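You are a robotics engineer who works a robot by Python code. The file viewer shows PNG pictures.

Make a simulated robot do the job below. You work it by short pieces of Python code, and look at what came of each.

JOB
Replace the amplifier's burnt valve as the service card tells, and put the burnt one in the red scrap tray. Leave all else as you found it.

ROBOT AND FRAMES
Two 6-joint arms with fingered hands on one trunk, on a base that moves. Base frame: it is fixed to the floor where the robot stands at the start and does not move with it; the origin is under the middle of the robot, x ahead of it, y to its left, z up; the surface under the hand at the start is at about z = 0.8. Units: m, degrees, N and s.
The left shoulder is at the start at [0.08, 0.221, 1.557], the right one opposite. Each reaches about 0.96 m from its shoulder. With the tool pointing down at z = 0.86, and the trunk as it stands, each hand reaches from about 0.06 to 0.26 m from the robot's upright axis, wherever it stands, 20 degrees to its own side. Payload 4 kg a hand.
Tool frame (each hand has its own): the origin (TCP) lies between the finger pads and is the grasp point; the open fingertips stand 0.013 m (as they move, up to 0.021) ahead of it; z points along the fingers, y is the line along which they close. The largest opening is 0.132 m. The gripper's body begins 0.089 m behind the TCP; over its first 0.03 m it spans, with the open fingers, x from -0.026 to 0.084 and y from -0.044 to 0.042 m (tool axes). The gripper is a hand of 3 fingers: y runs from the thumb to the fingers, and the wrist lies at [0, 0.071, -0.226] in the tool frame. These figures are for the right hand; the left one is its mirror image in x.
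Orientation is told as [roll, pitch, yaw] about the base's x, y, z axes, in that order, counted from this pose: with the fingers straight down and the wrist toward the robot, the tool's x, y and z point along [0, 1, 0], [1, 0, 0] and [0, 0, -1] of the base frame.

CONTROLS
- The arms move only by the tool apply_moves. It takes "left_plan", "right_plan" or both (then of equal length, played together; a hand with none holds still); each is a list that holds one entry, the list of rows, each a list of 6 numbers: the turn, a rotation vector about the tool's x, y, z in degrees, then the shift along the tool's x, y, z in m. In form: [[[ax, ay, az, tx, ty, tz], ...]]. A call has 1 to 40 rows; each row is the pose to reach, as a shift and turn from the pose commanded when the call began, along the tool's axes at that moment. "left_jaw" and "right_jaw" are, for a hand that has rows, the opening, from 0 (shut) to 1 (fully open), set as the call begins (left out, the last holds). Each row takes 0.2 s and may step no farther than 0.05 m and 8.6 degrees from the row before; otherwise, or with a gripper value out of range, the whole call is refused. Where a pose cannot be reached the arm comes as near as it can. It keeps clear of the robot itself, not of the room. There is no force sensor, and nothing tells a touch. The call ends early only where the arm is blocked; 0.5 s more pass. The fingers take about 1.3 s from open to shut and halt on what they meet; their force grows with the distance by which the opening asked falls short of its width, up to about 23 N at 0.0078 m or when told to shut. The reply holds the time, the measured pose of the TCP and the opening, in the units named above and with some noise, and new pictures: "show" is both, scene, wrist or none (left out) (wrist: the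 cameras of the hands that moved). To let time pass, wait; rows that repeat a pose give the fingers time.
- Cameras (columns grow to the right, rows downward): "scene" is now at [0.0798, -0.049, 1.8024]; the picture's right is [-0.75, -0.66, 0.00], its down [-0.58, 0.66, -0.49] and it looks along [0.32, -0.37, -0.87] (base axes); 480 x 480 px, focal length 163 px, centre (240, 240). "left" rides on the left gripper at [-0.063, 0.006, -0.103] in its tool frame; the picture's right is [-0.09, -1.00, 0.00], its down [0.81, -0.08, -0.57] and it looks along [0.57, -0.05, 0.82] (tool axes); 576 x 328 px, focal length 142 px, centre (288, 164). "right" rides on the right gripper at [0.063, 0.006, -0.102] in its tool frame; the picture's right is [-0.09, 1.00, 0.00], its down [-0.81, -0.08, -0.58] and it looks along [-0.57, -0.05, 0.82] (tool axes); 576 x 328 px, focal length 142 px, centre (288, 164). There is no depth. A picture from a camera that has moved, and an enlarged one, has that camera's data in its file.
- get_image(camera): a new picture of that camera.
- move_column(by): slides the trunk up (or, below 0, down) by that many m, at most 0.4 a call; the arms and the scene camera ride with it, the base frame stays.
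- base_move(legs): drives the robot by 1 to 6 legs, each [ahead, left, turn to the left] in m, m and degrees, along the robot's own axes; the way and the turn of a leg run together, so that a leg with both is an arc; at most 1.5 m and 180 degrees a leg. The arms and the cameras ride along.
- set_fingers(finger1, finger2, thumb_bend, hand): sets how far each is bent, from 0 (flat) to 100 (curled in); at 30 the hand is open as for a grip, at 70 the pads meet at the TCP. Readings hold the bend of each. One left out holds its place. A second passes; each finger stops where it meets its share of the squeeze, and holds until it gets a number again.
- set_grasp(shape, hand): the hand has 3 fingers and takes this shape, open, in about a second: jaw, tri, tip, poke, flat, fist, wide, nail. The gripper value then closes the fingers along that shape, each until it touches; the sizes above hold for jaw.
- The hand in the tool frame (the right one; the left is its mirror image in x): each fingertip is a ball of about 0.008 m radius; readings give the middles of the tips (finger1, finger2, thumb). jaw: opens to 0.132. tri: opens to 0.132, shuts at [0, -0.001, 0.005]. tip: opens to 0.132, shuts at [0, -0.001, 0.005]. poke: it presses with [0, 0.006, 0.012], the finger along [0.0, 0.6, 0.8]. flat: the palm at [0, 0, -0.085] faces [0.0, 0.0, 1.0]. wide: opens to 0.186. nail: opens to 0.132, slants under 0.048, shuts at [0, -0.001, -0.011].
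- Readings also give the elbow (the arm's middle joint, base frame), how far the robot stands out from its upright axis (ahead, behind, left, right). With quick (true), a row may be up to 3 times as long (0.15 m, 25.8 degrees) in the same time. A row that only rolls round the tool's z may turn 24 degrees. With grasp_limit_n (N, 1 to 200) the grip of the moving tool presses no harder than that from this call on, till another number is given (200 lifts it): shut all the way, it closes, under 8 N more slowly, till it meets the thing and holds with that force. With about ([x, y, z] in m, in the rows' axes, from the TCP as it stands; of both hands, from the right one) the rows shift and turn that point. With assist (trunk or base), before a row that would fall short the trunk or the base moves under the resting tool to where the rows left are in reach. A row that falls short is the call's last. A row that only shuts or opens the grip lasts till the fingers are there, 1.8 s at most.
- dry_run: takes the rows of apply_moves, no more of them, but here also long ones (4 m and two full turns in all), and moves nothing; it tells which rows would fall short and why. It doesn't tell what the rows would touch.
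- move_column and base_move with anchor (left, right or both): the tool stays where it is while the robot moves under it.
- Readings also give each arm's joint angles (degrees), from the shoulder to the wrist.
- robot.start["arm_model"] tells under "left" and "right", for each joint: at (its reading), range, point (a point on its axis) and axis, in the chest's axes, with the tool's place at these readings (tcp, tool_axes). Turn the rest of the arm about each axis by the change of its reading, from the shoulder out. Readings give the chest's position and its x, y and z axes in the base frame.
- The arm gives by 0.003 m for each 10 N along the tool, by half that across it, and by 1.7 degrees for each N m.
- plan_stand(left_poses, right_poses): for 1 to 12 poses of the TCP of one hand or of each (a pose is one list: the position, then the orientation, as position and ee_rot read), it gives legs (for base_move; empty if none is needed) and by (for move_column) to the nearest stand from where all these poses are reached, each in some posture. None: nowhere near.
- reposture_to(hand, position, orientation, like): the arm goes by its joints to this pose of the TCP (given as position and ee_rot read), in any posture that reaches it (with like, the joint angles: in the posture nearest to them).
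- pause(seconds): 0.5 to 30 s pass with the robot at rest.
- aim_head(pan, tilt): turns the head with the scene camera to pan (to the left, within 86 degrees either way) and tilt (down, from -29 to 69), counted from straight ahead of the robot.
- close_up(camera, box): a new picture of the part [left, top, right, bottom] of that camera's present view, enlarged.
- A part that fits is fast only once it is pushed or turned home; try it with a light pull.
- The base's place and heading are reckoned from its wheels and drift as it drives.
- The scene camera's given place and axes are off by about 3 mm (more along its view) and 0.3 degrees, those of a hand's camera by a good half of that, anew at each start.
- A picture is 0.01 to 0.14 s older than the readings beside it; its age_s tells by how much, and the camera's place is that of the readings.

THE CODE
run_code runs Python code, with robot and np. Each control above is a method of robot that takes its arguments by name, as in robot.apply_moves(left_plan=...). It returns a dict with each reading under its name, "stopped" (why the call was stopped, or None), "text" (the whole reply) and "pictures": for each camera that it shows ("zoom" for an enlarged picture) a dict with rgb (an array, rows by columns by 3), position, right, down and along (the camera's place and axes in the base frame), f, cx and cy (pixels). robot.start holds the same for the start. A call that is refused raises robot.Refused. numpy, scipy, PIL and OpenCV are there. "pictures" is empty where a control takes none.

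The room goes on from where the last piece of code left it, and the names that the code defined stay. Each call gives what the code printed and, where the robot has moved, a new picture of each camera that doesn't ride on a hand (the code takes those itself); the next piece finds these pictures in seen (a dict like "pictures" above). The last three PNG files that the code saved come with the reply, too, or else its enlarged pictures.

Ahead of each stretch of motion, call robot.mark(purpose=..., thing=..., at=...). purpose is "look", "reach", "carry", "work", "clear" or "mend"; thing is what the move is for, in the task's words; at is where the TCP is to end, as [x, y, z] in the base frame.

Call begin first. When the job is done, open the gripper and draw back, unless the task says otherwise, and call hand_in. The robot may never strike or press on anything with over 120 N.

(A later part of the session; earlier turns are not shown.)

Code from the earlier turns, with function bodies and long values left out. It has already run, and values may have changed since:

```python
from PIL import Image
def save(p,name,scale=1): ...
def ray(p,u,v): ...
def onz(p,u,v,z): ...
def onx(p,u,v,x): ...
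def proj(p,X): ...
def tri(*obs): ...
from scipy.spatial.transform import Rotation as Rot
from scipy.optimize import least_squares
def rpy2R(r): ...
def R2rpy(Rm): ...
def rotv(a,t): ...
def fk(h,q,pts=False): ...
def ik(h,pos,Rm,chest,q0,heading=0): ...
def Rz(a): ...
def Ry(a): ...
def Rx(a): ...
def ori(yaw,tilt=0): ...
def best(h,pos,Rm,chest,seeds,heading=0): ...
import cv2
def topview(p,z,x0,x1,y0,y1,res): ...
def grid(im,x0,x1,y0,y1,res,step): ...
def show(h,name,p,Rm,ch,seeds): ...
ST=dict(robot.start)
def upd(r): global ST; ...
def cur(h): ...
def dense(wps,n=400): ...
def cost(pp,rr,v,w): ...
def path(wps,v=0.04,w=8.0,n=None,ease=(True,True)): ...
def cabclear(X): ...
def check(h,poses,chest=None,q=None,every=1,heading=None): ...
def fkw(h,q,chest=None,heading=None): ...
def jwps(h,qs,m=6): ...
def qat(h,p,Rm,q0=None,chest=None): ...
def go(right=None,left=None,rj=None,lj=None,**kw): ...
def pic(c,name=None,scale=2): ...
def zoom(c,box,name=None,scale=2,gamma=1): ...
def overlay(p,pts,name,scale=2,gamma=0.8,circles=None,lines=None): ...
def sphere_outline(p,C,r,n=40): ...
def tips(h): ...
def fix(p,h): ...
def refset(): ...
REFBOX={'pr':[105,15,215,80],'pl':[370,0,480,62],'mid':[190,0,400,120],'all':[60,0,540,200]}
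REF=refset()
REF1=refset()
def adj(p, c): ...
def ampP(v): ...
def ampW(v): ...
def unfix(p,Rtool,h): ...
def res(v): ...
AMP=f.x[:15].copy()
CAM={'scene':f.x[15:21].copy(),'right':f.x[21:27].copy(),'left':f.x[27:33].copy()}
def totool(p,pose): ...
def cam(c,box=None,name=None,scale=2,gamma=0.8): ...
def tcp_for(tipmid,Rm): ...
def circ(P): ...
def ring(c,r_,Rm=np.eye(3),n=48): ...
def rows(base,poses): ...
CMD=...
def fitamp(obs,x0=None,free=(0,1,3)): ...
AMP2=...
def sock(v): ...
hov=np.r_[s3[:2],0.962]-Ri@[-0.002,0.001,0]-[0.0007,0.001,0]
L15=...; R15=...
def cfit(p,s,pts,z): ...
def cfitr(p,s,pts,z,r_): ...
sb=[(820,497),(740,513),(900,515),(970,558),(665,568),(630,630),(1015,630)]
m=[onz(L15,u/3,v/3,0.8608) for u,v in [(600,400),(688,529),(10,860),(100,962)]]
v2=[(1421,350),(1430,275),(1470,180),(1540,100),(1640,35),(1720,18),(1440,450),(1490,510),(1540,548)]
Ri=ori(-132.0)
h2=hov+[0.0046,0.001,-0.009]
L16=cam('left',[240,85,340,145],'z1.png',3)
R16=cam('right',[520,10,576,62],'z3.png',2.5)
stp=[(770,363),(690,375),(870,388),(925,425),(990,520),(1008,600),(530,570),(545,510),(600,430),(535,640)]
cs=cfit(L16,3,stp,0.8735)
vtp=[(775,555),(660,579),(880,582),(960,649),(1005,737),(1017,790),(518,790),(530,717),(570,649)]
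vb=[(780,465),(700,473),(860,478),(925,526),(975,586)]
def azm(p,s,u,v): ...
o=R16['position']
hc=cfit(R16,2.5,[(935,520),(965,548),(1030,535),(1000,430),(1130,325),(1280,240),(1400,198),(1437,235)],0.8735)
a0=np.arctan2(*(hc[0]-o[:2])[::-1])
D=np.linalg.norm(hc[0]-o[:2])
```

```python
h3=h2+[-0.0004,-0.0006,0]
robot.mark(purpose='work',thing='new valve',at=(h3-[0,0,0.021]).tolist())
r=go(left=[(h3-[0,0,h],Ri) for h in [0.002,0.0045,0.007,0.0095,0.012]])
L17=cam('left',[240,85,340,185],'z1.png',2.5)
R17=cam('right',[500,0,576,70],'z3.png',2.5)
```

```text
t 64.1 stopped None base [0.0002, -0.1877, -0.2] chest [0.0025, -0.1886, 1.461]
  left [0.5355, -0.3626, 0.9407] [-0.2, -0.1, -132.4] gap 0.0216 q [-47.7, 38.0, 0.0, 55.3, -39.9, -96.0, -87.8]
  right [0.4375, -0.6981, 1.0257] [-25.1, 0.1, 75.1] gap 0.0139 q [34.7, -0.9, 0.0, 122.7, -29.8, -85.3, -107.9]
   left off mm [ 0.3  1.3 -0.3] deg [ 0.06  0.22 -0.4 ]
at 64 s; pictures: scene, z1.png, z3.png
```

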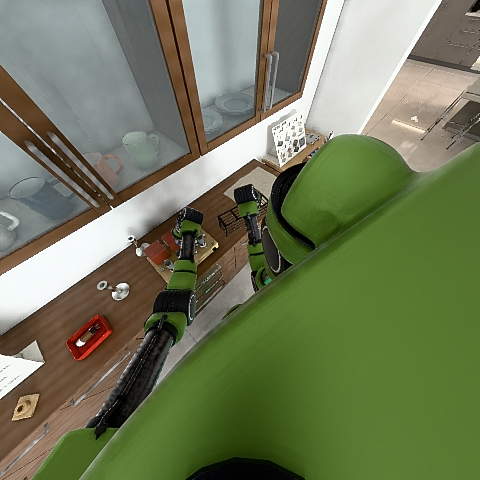

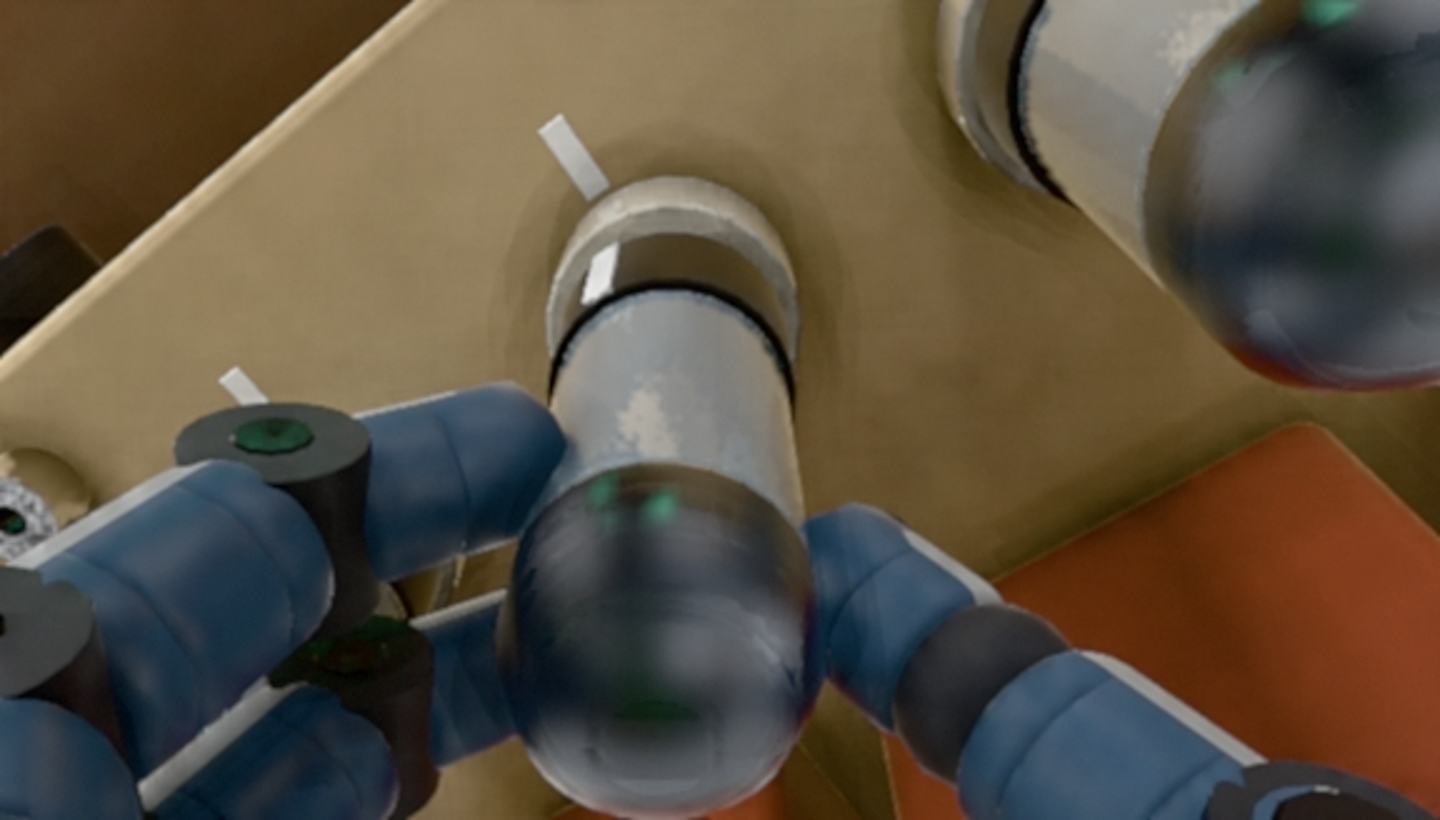

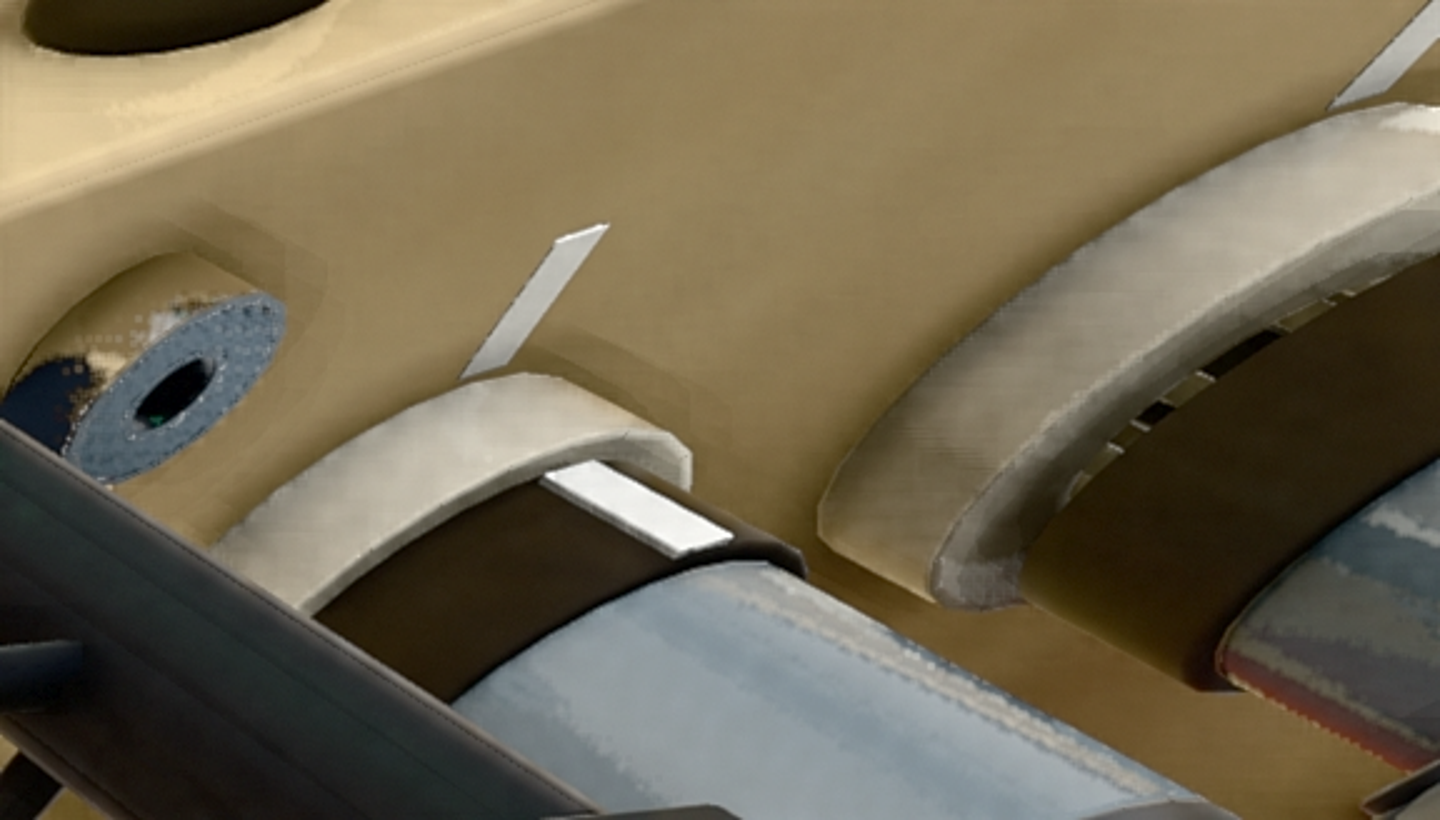

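```python
r=go(left=[(h3-[0,0,h],Ri) for h in [0.0145,0.017,0.019,0.021,0.023]])
L18=cam('left',[240,85,340,185],'z1.png',2.5)
R18=cam('right',[500,0,576,70],'z3.png',2.5)
print(ST['left_fingertips'])
```

```text
t 65.4 stopped None base [0.0002, -0.1877, -0.2] chest [0.0013, -0.1875, 1.4592]
  left [0.5354, -0.3622, 0.9362] [-0.1, -0.1, -132.4] gap 0.0217 q [-47.7, 38.3, 0.0, 53.6, -39.8, -94.8, -86.9]
  right [0.4369, -0.6969, 1.0258] [-25.2, 0.1, 75.1] gap 0.0139 q [34.7, -0.9, 0.0, 122.6, -29.8, -85.2, -107.9]
   left off mm [0.2 1.7 6.2] deg [-0.01  0.14 -0.4 ]
[[-0.0123, 0.0215, 0.0036], [0.0118, 0.0157, 0.0043], [-0.0002, -0.0175, 0.0037]]
at 65 s; pictures: scene, z1.png, z3.png
```

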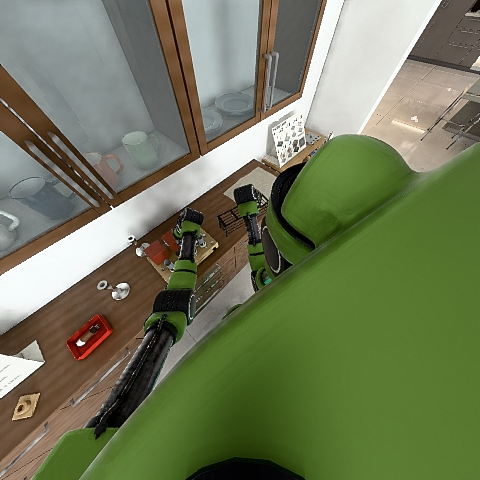

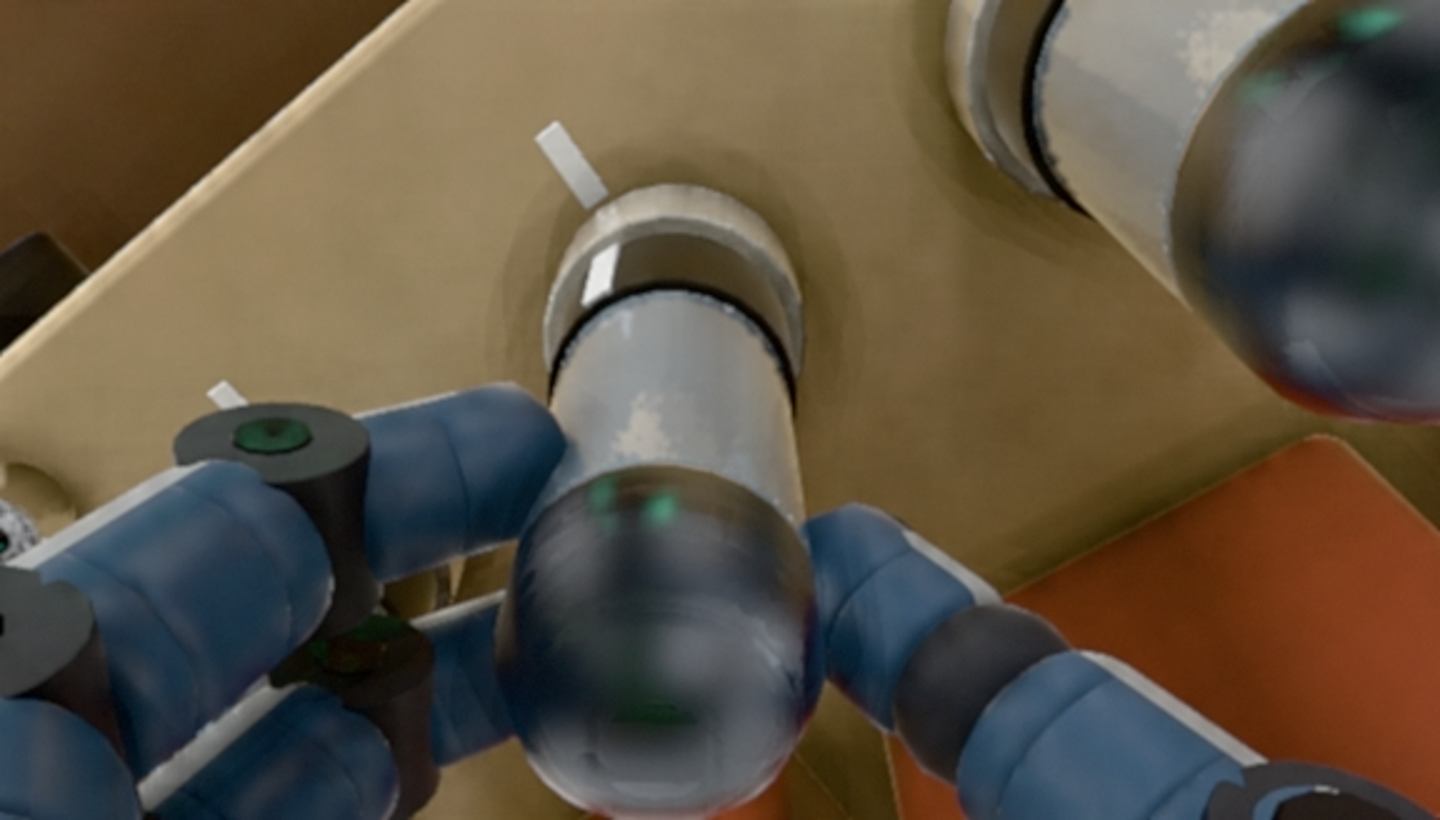

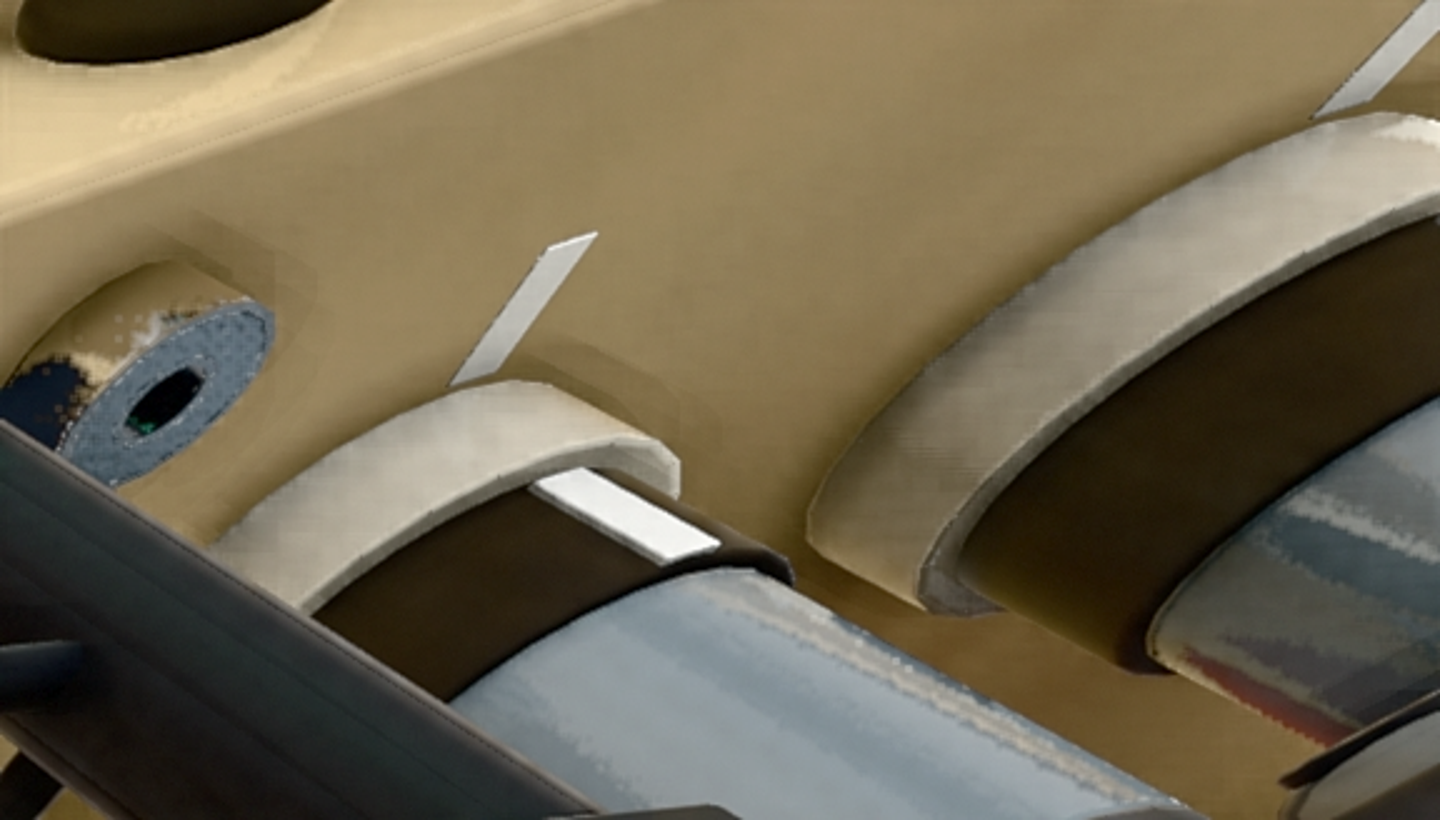

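```python
robot.mark(purpose='work',thing='new valve',at=[h3[0],h3[1],0.938])
r=go(left=[(np.r_[h3[:2],zz],Ri) for zz in [0.933,0.936,0.938]])
L19=cam('left',[240,85,340,185],'z1.png',2.5)
R19=cam('right',[500,0,576,70],'z3.png',2.5)
```

```text
t 66.3 stopped None base [0.0002, -0.1877, -0.2] chest [0.0021, -0.1886, 1.4585]
  left [0.5347, -0.3621, 0.9353] [-0.3, -0.1, -132.4] gap 0.0218 q [-47.8, 38.0, 0.0, 54.3, -39.9, -95.4, -87.2]
  right [0.4376, -0.6979, 1.0269] [-25.1, 0.1, 75.1] gap 0.0139 q [34.7, -0.9, 0.0, 122.7, -29.8, -85.3, -107.9]
   left off mm [-0.5  1.8 -2.7] deg [ 0.13  0.29 -0.4 ]
at 66 s; pictures: scene, z1.png, z3.png
```

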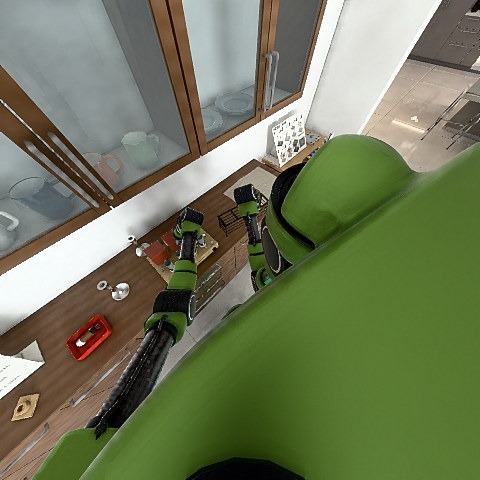

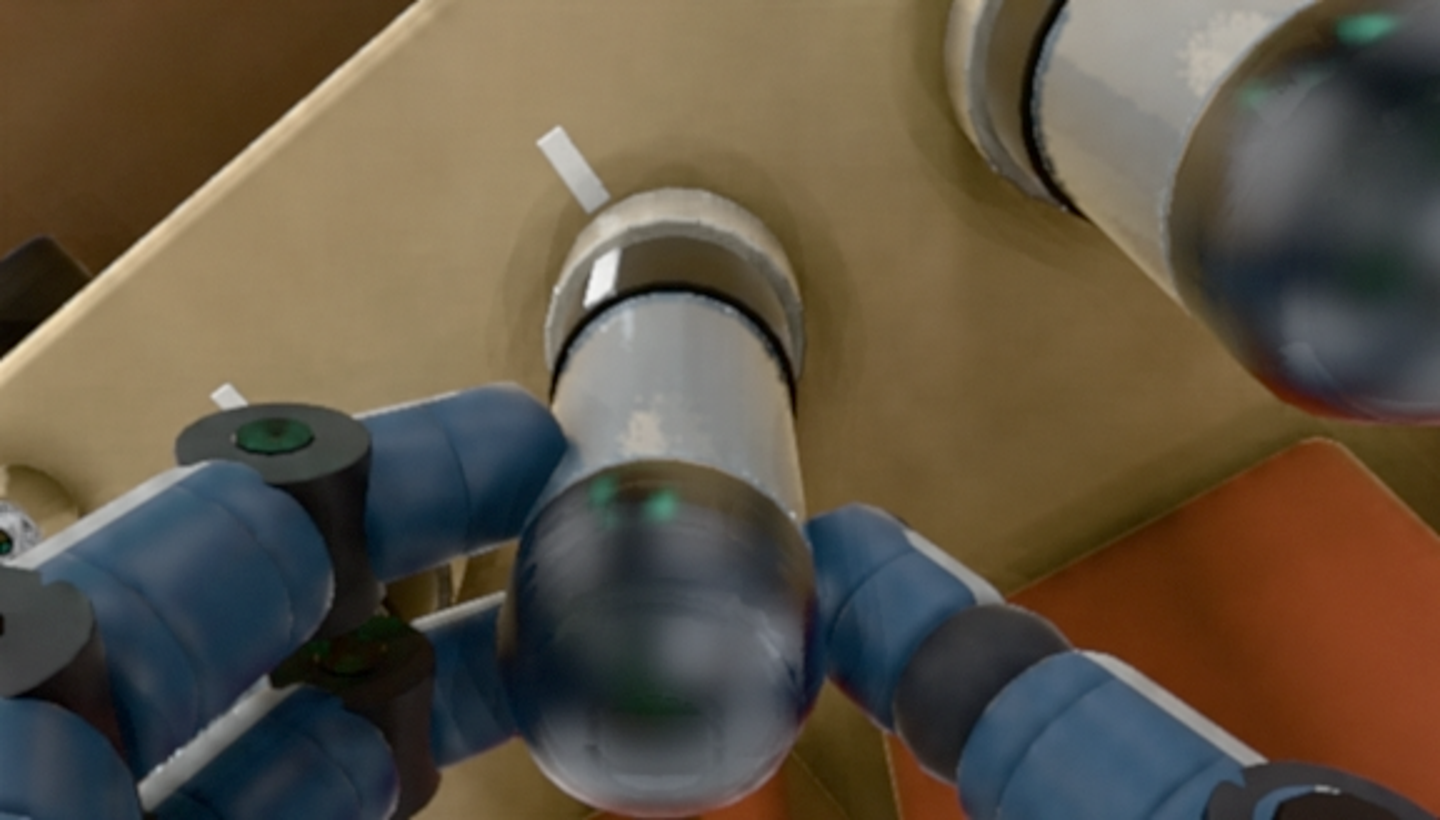

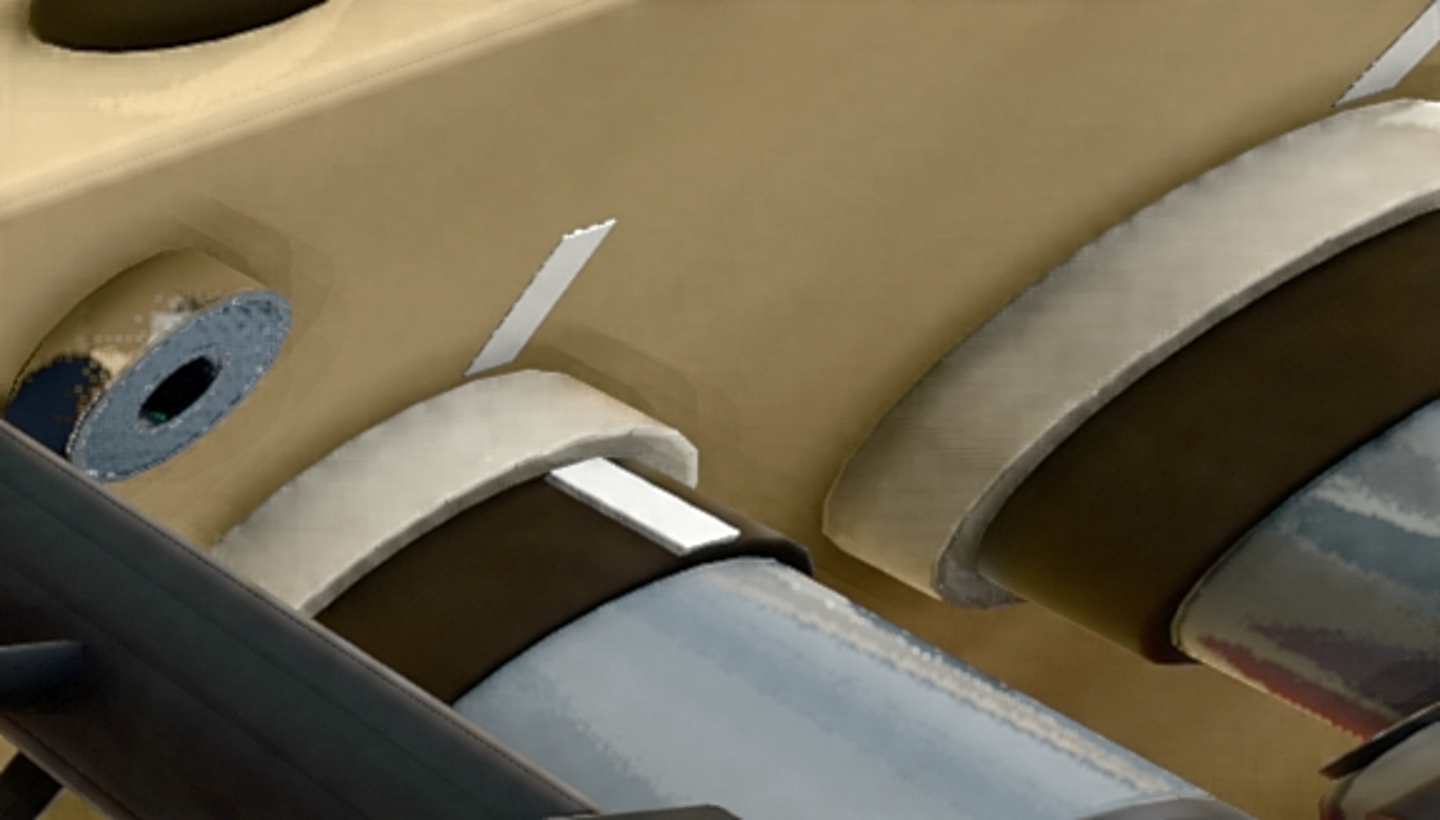

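```python
p0=np.r_[h3[:2],0.936]
robot.mark(purpose='clear',thing='new valve',at=[0.42,-0.03,0.96])
r=go(left=[(p0,Ri)])
r=go(left=[(p0,Ri)],lj=0.33)
gL=(np.array([0.42,-0.03,0.965]),ori(-135,12))
pl=path([CMD['left'],(p0+[0,0,0.048],Ri),([0.49,-0.335,1.0],ori(-133,6)),([0.44,-0.19,0.995],ori(-135,14)),gL])
check('left',pl,every=3)
d=robot.dry_run(left_plan=[rows(CMD['left'],pl)]);print(d['text'].split('\n')[0])
if 'every row' in d['text']:
    r=go(left=pl)
    Se=cam('scene',[165,225,215,275],'z1.png')
    Rr3=cam('right',[60,0,540,200],'z2.png',3)
```

```text
t 66.8 stopped None base [0.0003, -0.1877, -0.2] chest [0.002, -0.1884, 1.4586]
  left [0.5347, -0.3622, 0.9353] [-0.3, 0.0, -132.4] gap 0.022 q [-47.8, 38.1, 0.0, 54.2, -40.0, -95.3, -87.1]
  right [0.4374, -0.6976, 1.0272] [-25.1, 0.1, 75.1] gap 0.0139 q [34.7, -0.9, 0.0, 122.7, -29.8, -85.3, -107.9]
   left off mm [-0.5  1.7 -0.7] deg [ 0.2   0.22 -0.4 ]
t 68.0 stopped None base [0.0003, -0.1877, -0.2] chest [0.0019, -0.1883, 1.4587]
  left [0.5359, -0.3628, 0.937] [-0.2, -0.1, -132.4] gap 0.0429 q [-47.7, 38.2, 0.0, 54.1, -39.8, -95.2, -87.1]
  right [0.4374, -0.6977, 1.027] [-25.1, 0.1, 75.1] gap 0.0139 q [34.7, -0.9, 0.0, 122.7, -29.8, -85.3, -107.9]
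   left off mm [0.7 1.1 1. ] deg [ 0.06  0.22 -0.4 ]
0 [ 0.535 -0.364  0.953] [-47.  39.   0.  56. -40. -97. -89.] err 0.000 marg 18 wrist [ 0.4879 -0.4165  1.1788] cab 0.093
3 [ 0.479 -0.318  1.   ] [ -51.   23.    0.   88.  -47. -106.  -96.] err 0.000 marg 9 wrist [ 0.4025 -0.3696  1.2175] cab 0.151
6 [ 0.444 -0.209  0.996] [ -47.    5.    0.  111.  -51. -102. -102.] err 0.000 marg 13 wrist [ 0.3445 -0.2594  1.2046] cab 0.186
9 [ 0.425 -0.097  0.981] [ -36.   -9.    0.  123.  -47.  -93. -108.] err 0.000 marg 22 wrist [ 0.326  -0.1469  1.1901] cab 0.215
12 [ 0.42  -0.03   0.965] [ -24.  -15.    0.  126.  -42.  -84. -113.] err 0.000 marg 21 wrist [ 0.3242 -0.0801  1.1752] cab 0.241
every row is in reach
t 71.2 stopped None base [0.0002, -0.1877, -0.2] chest [0.0016, -0.1869, 1.4592]
  left [0.4205, -0.0294, 0.9654] [8.9, 8.6, -134.4] gap 0.0426 q [-24.8, -16.0, 0.0, 127.0, -41.9, -83.9, -112.8]
  right [0.4371, -0.6974, 1.0249] [-25.1, 0.1, 75.1] gap 0.0139 q [34.7, -0.7, 0.0, 122.4, -29.8, -85.2, -107.9]
   left off mm [0.5 0.6 0.4] deg [-0.14 -0.35 -0.09]
at 71 s; pictures: scene, z1.png, z2.png
```

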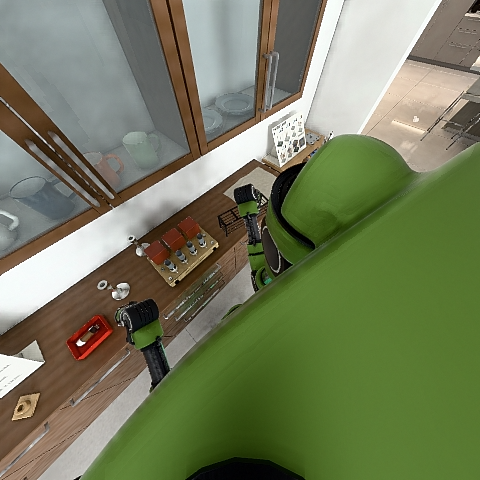

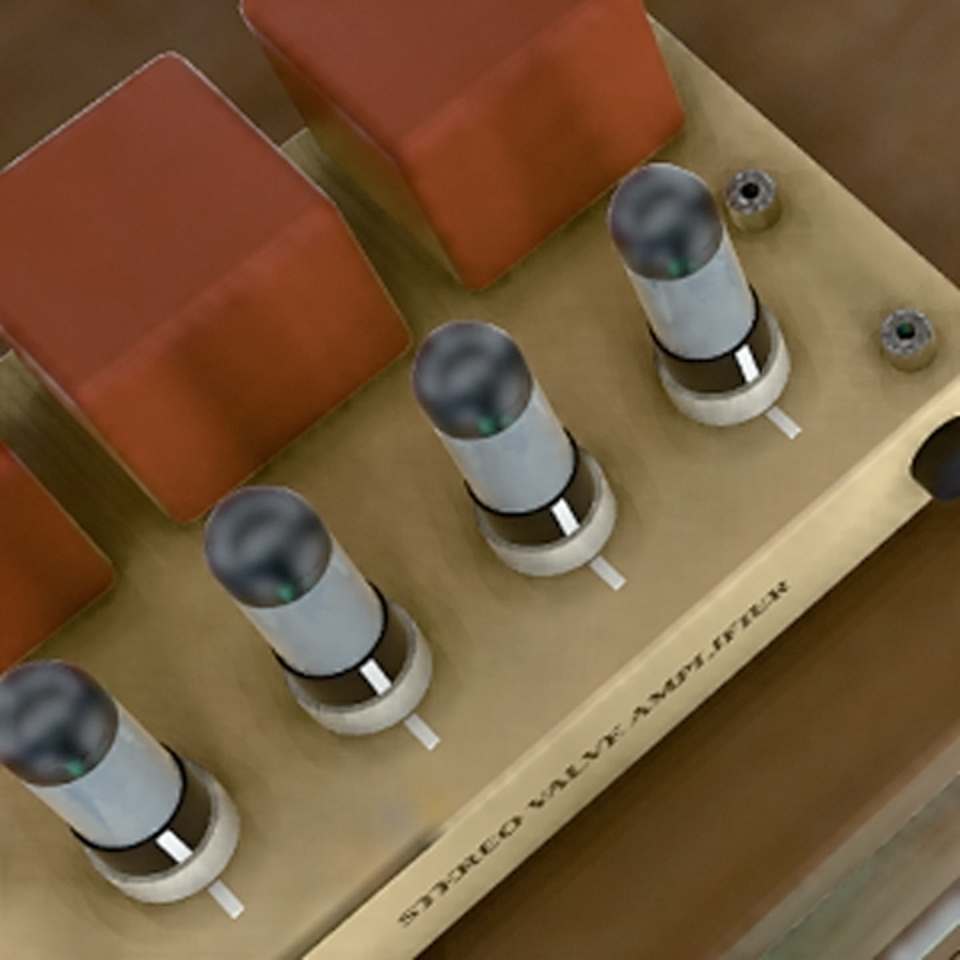

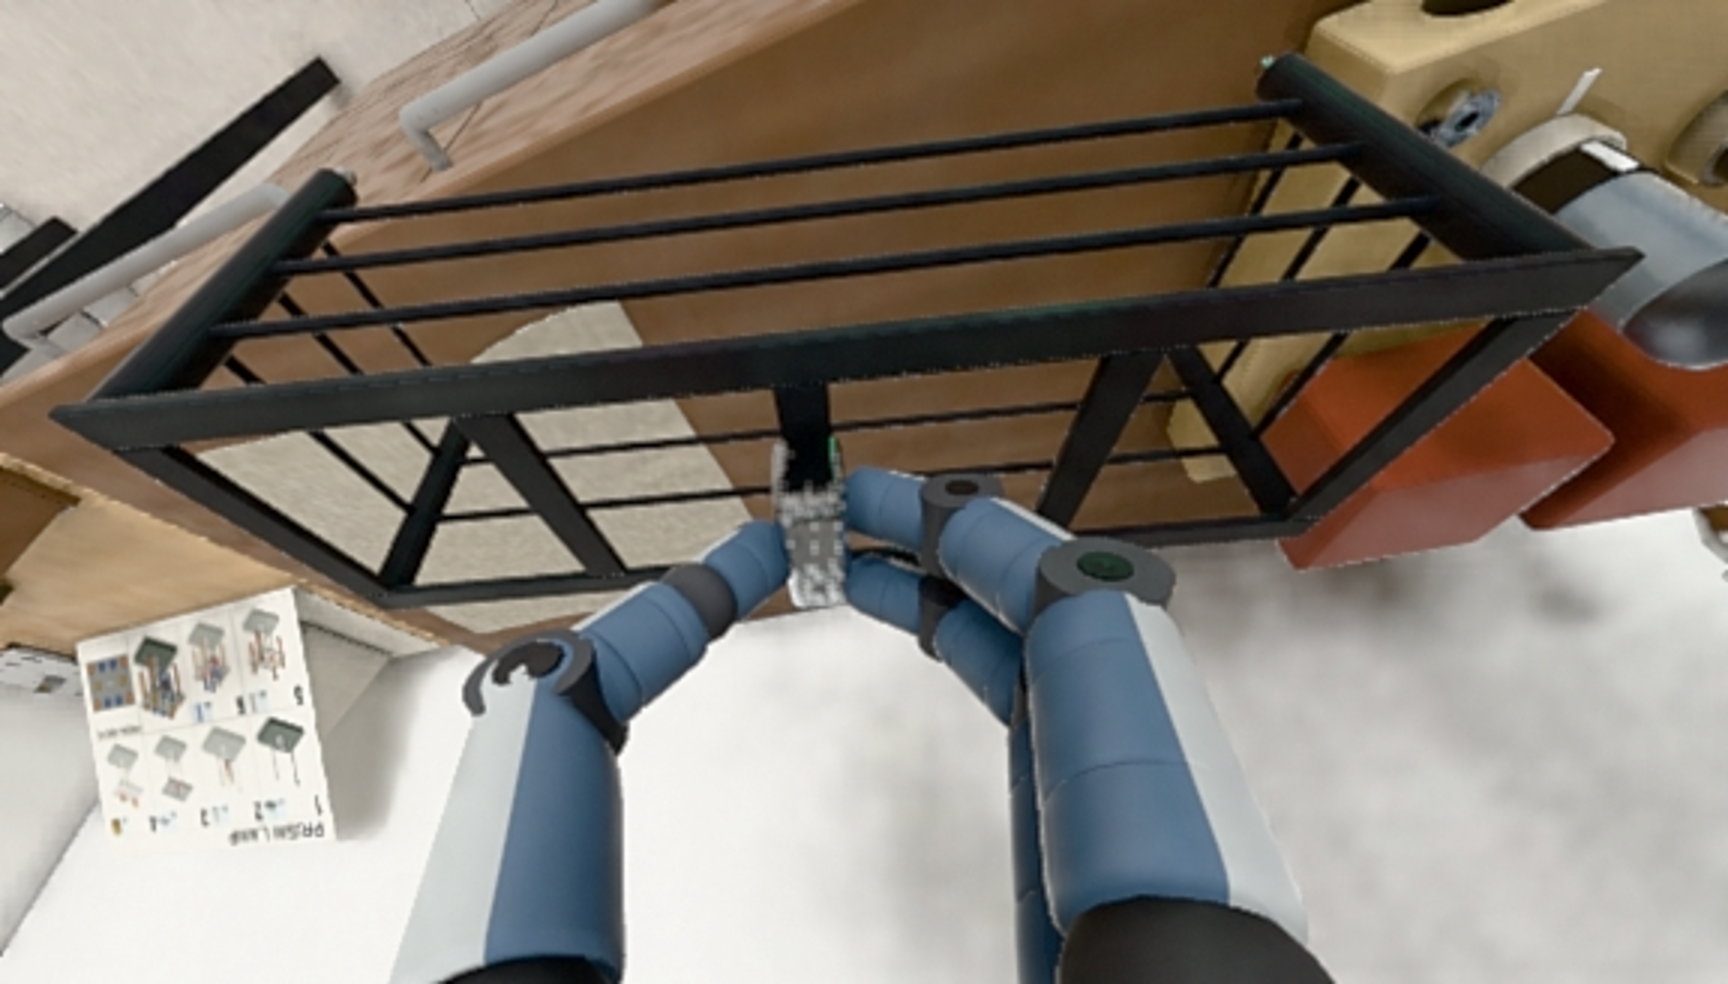

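```python
def showp(p,name,scale=3,gamma=0.7):
    Image.fromarray(cv2.resize((255*(np.asarray(p['rgb'])/255.)**gamma).astype(np.uint8),None,fx=scale,fy=scale,interpolation=cv2.INTER_CUBIC)).save(name)
showp(REF['all'],'z1.png');showp(REF1['all'],'z2.png')
```

```text
at 71 s; pictures: z1.png, z2.png
```

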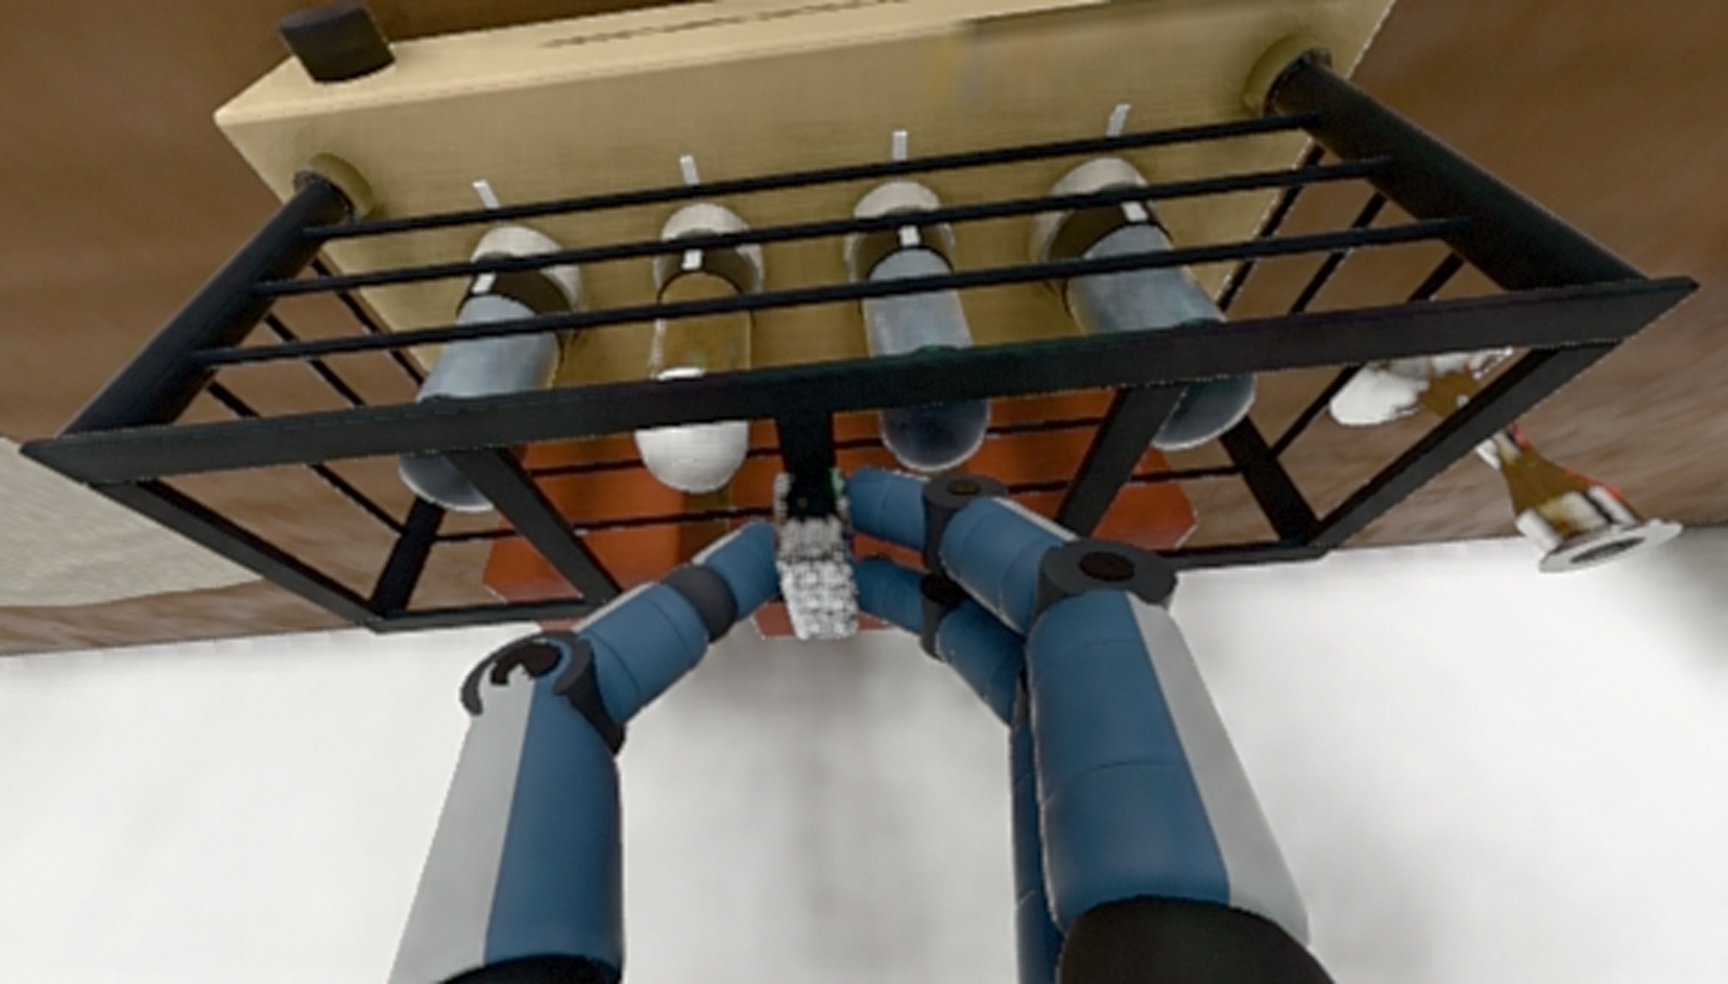

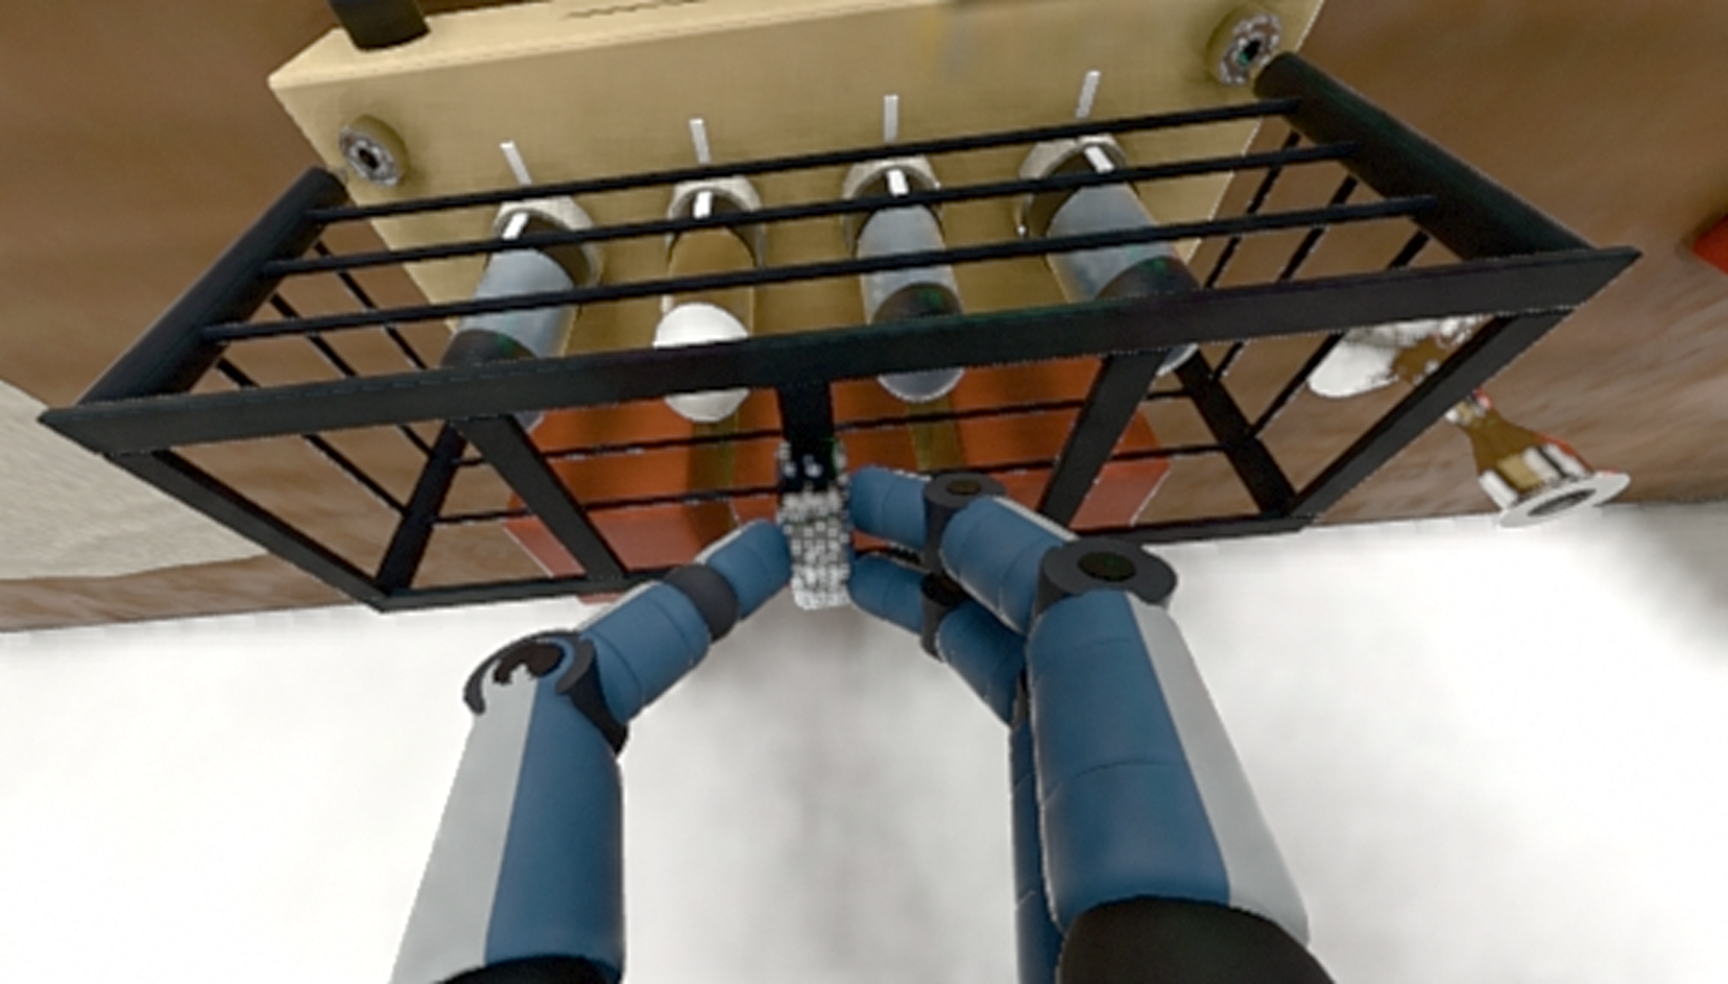

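```python
Ar=adj(REF['all'],CAM['right'])
def toamp(X,v=AMP): return Rz(-v[3])@(np.array(X)-np.array(v[:3]))
def camamp(p,v=AMP): return totool(p,(np.array(v[:3]),Rz(v[3])))
Aa=camamp(Ar)
print('marks',[onz(Aa,u/3,v/3,0).round(4) for u,v in [(1123,105),(900,132),(686,156),(478,182)]],onz(Aa,215/3,119/3,0))
zt=0.1205
CG={k_:onz(Aa,u/3,v/3,zt) for k_,(u,v) in {'FR':(20,449),'FL':(1698,285),'RR':(377,632),'RL':(1327,556)}.items()}
CG.update({k_:onx(Aa,u/3,v/3,-0.036) for k_,(u,v) in {'b1R':(304,233),'b1L':(1317,120),'b2R':(253,289),'b2L':(1391,165),'b3R':(190,358),'b3L':(1472,227)}.items()})
for k_ in CG:print(k_,CG[k_])
def pnp(obs,model,T0=(np.zeros(3),np.eye(3)),prior=None):
    def T(d): return T0[0]+d[:3],Rot.from_rotvec(d[3:]).as_matrix()@T0[1]
    def rs(d):
        t,Rm=T(d);o=[]
        for p,s,ob in obs:
            for k_,uv in ob.items():
                X=t+Rm@model[k_];o+=list((proj(p,X)-np.array(uv)/s)/p['f']*((X-p['position'])@p['along'])*1000)
        if prior is not None:o+=list(d*np.array(prior))
        return np.array(o)
    f=least_squares(rs,np.zeros(6),x_scale=0.001);print('  pnp res mm max %.2f rms %.2f'%(np.abs(f.fun).max(),np.sqrt(np.mean(f.fun**2))));return T(f.x)
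def samecam(p,ref):
    q=dict(p)
    for k_ in ['position','right','down','along']:q[k_]=ref[k_]
    return q
o3={'FR':(50,412),'FL':(1644,256),'RR':(386,607),'RL':(1303,532),'b1R':(317,216),'b1L':(1300,107),'b2R':(272,269),'b2L':(1361,151),'b3R':(209,333),'b3L':(1441,205)}
o1={'FR':(38,418),'FL':(1641,254),'RR':(384,612),'RL':(1303,529),'b1R':(304,216),'b1L':(1298,107),'b2R':(263,269),'b2L':(1355,151),'b3R':(200,333),'b3L':(1436,205)}
for o in [o1,o3]:
    t,Rm=pnp([(Aa,3,o)],CG);print(t*1000,np.degrees(Rot.from_matrix(Rm).as_rotvec()),'tab',(t+Rm@[0,0,0.135]-[0,0,0.135])*1000)
SL=(t,Rm)
```

```text
marks [array([-0.0311,  0.1021,  0.    ]), array([-0.0311,  0.0334,  0.    ]), array([-0.0315, -0.0349,  0.    ]), array([-0.0313, -0.1039,  0.    ])] [-0.0533 -0.169   0.    ]
FR [-0.0389 -0.1579  0.1205]
FL [-0.038   0.157   0.1205]
RR [ 0.0475 -0.1582  0.1205]
RL [0.0481 0.1591 0.1205]
b1R [-0.036  -0.1426  0.0339]
b1L [-0.036   0.1369  0.0374]
b2R [-0.036  -0.1431  0.062 ]
b2L [-0.036   0.1399  0.0642]
b3R [-0.036  -0.1436  0.0901]
b3L [-0.036   0.1395  0.0926]
  pnp res mm max 1.51 rms 0.67
[-0.8451 -1.272  -9.1971] [-0.82    0.3998 -0.461 ] tab [ 0.1047  0.6561 -9.2142]
  pnp res mm max 1.47 rms 0.59
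[-0.0975 -0.4733 -9.8503] [ 0.0327  0.1631 -0.1169] tab [ 0.2869 -0.5508 -9.8509]
at 71 s; pictures: none, as the robot has not moved
```

```python
Rc2=rpy2R([-25.0,-0.5,87.75]);seat=np.array([0.5298,-0.3288,1.0068])
hv=seat+[0,0,0.024]
robot.mark(purpose='carry',thing='cage',at=hv.tolist())
r=upd(robot.move_column(by=0.11))
CMD={'left':cur('left'),'right':cur('right')}
pr=path([CMD['right'],([0.48,-0.48,1.136],Rz(-6)@ori(90,25)),([0.522,-0.345,1.133],Rc2),(seat+[0,0,0.108],Rc2),(hv,Rc2)],v=0.028,w=5)
check('right',pr,every=3)
d=robot.dry_run(right_plan=[rows(CMD['right'],pr)]);print(d['text'].split('\n')[0])
if 'every row' in d['text']:
    r=go(right=pr)
    H1={n:cam('right',b) for n,b in REFBOX.items()}
    showp(H1['pr'],'z1.png',2);showp(H1['pl'],'z2.png',2);showp(H1['all'],'z3.png',3)
```

```text
t 73.1 stopped None base [0.0002, -0.1877, -0.2] chest [0.0025, -0.187, 1.5675]
  left [0.4198, -0.0283, 1.0747] [8.7, 8.7, -134.5] gap 0.0426 q [-24.8, -16.0, 0.0, 127.0, -42.1, -84.1, -112.8]
  right [0.4375, -0.698, 1.1348] [-25.1, 0.1, 75.1] gap 0.0139 q [34.7, -0.8, 0.0, 122.4, -29.8, -85.2, -107.9]
0 [ 0.439 -0.686  1.135] [  33.   -1.    0.  123.  -31.  -86. -107.] err 0.000 marg 24 wrist [ 0.3641 -0.593   1.3391] cab 0.173
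3 [ 0.452 -0.608  1.136] [  20.   -5.    0.  127.  -36.  -90. -101.] err 0.000 marg 20 wrist [ 0.372  -0.5193  1.3399] cab 0.167
6 [ 0.469 -0.526  1.136] [  6.  -6.   0. 128. -41. -96. -94.] err 0.000 marg 19 wrist [ 0.3842 -0.4428  1.3403] cab 0.157
9 [ 0.489 -0.445  1.136] [  -8.   -3.    0.  125.  -45. -103.  -87.] err 0.000 marg 12 wrist [ 0.4003 -0.3667  1.3404] cab 0.133
12 [ 0.514 -0.366  1.134] [ -19.    2.    0.  119.  -48. -108.  -80.] err 0.000 marg 7 wrist [ 0.4223 -0.2917  1.339 ] cab 0.086
15 [ 0.53  -0.329  1.081] [ -23.    3.    0.  108.  -47. -104.  -71.] err 0.000 marg 11 wrist [ 0.4371 -0.2562  1.2858] cab 0.072
18 [ 0.53  -0.329  1.031] [-23.   2.   0. 101. -46. -98. -64.] err 0.000 marg 17 wrist [ 0.4371 -0.2562  1.2358] cab 0.090
every row is in reach
t 78.2 stopped None base [0.0002, -0.1877, -0.2] chest [0.0013, -0.1856, 1.5695]
  left [0.4198, -0.0276, 1.0739] [8.8, 8.6, -134.3] gap 0.0426 q [-24.9, -16.0, 0.0, 127.1, -42.1, -84.2, -112.9]
  right [0.5307, -0.3287, 1.0307] [-25.3, -0.4, 87.4] gap 0.0139 q [-23.1, 1.2, 0.0, 102.2, -46.4, -98.2, -64.2]
   right off mm [ 0.9  0.1 -0.1] deg [-0.11 -0.3  -0.35]
at 78 s; pictures: scene, z1.png, z2.png, z3.png
```

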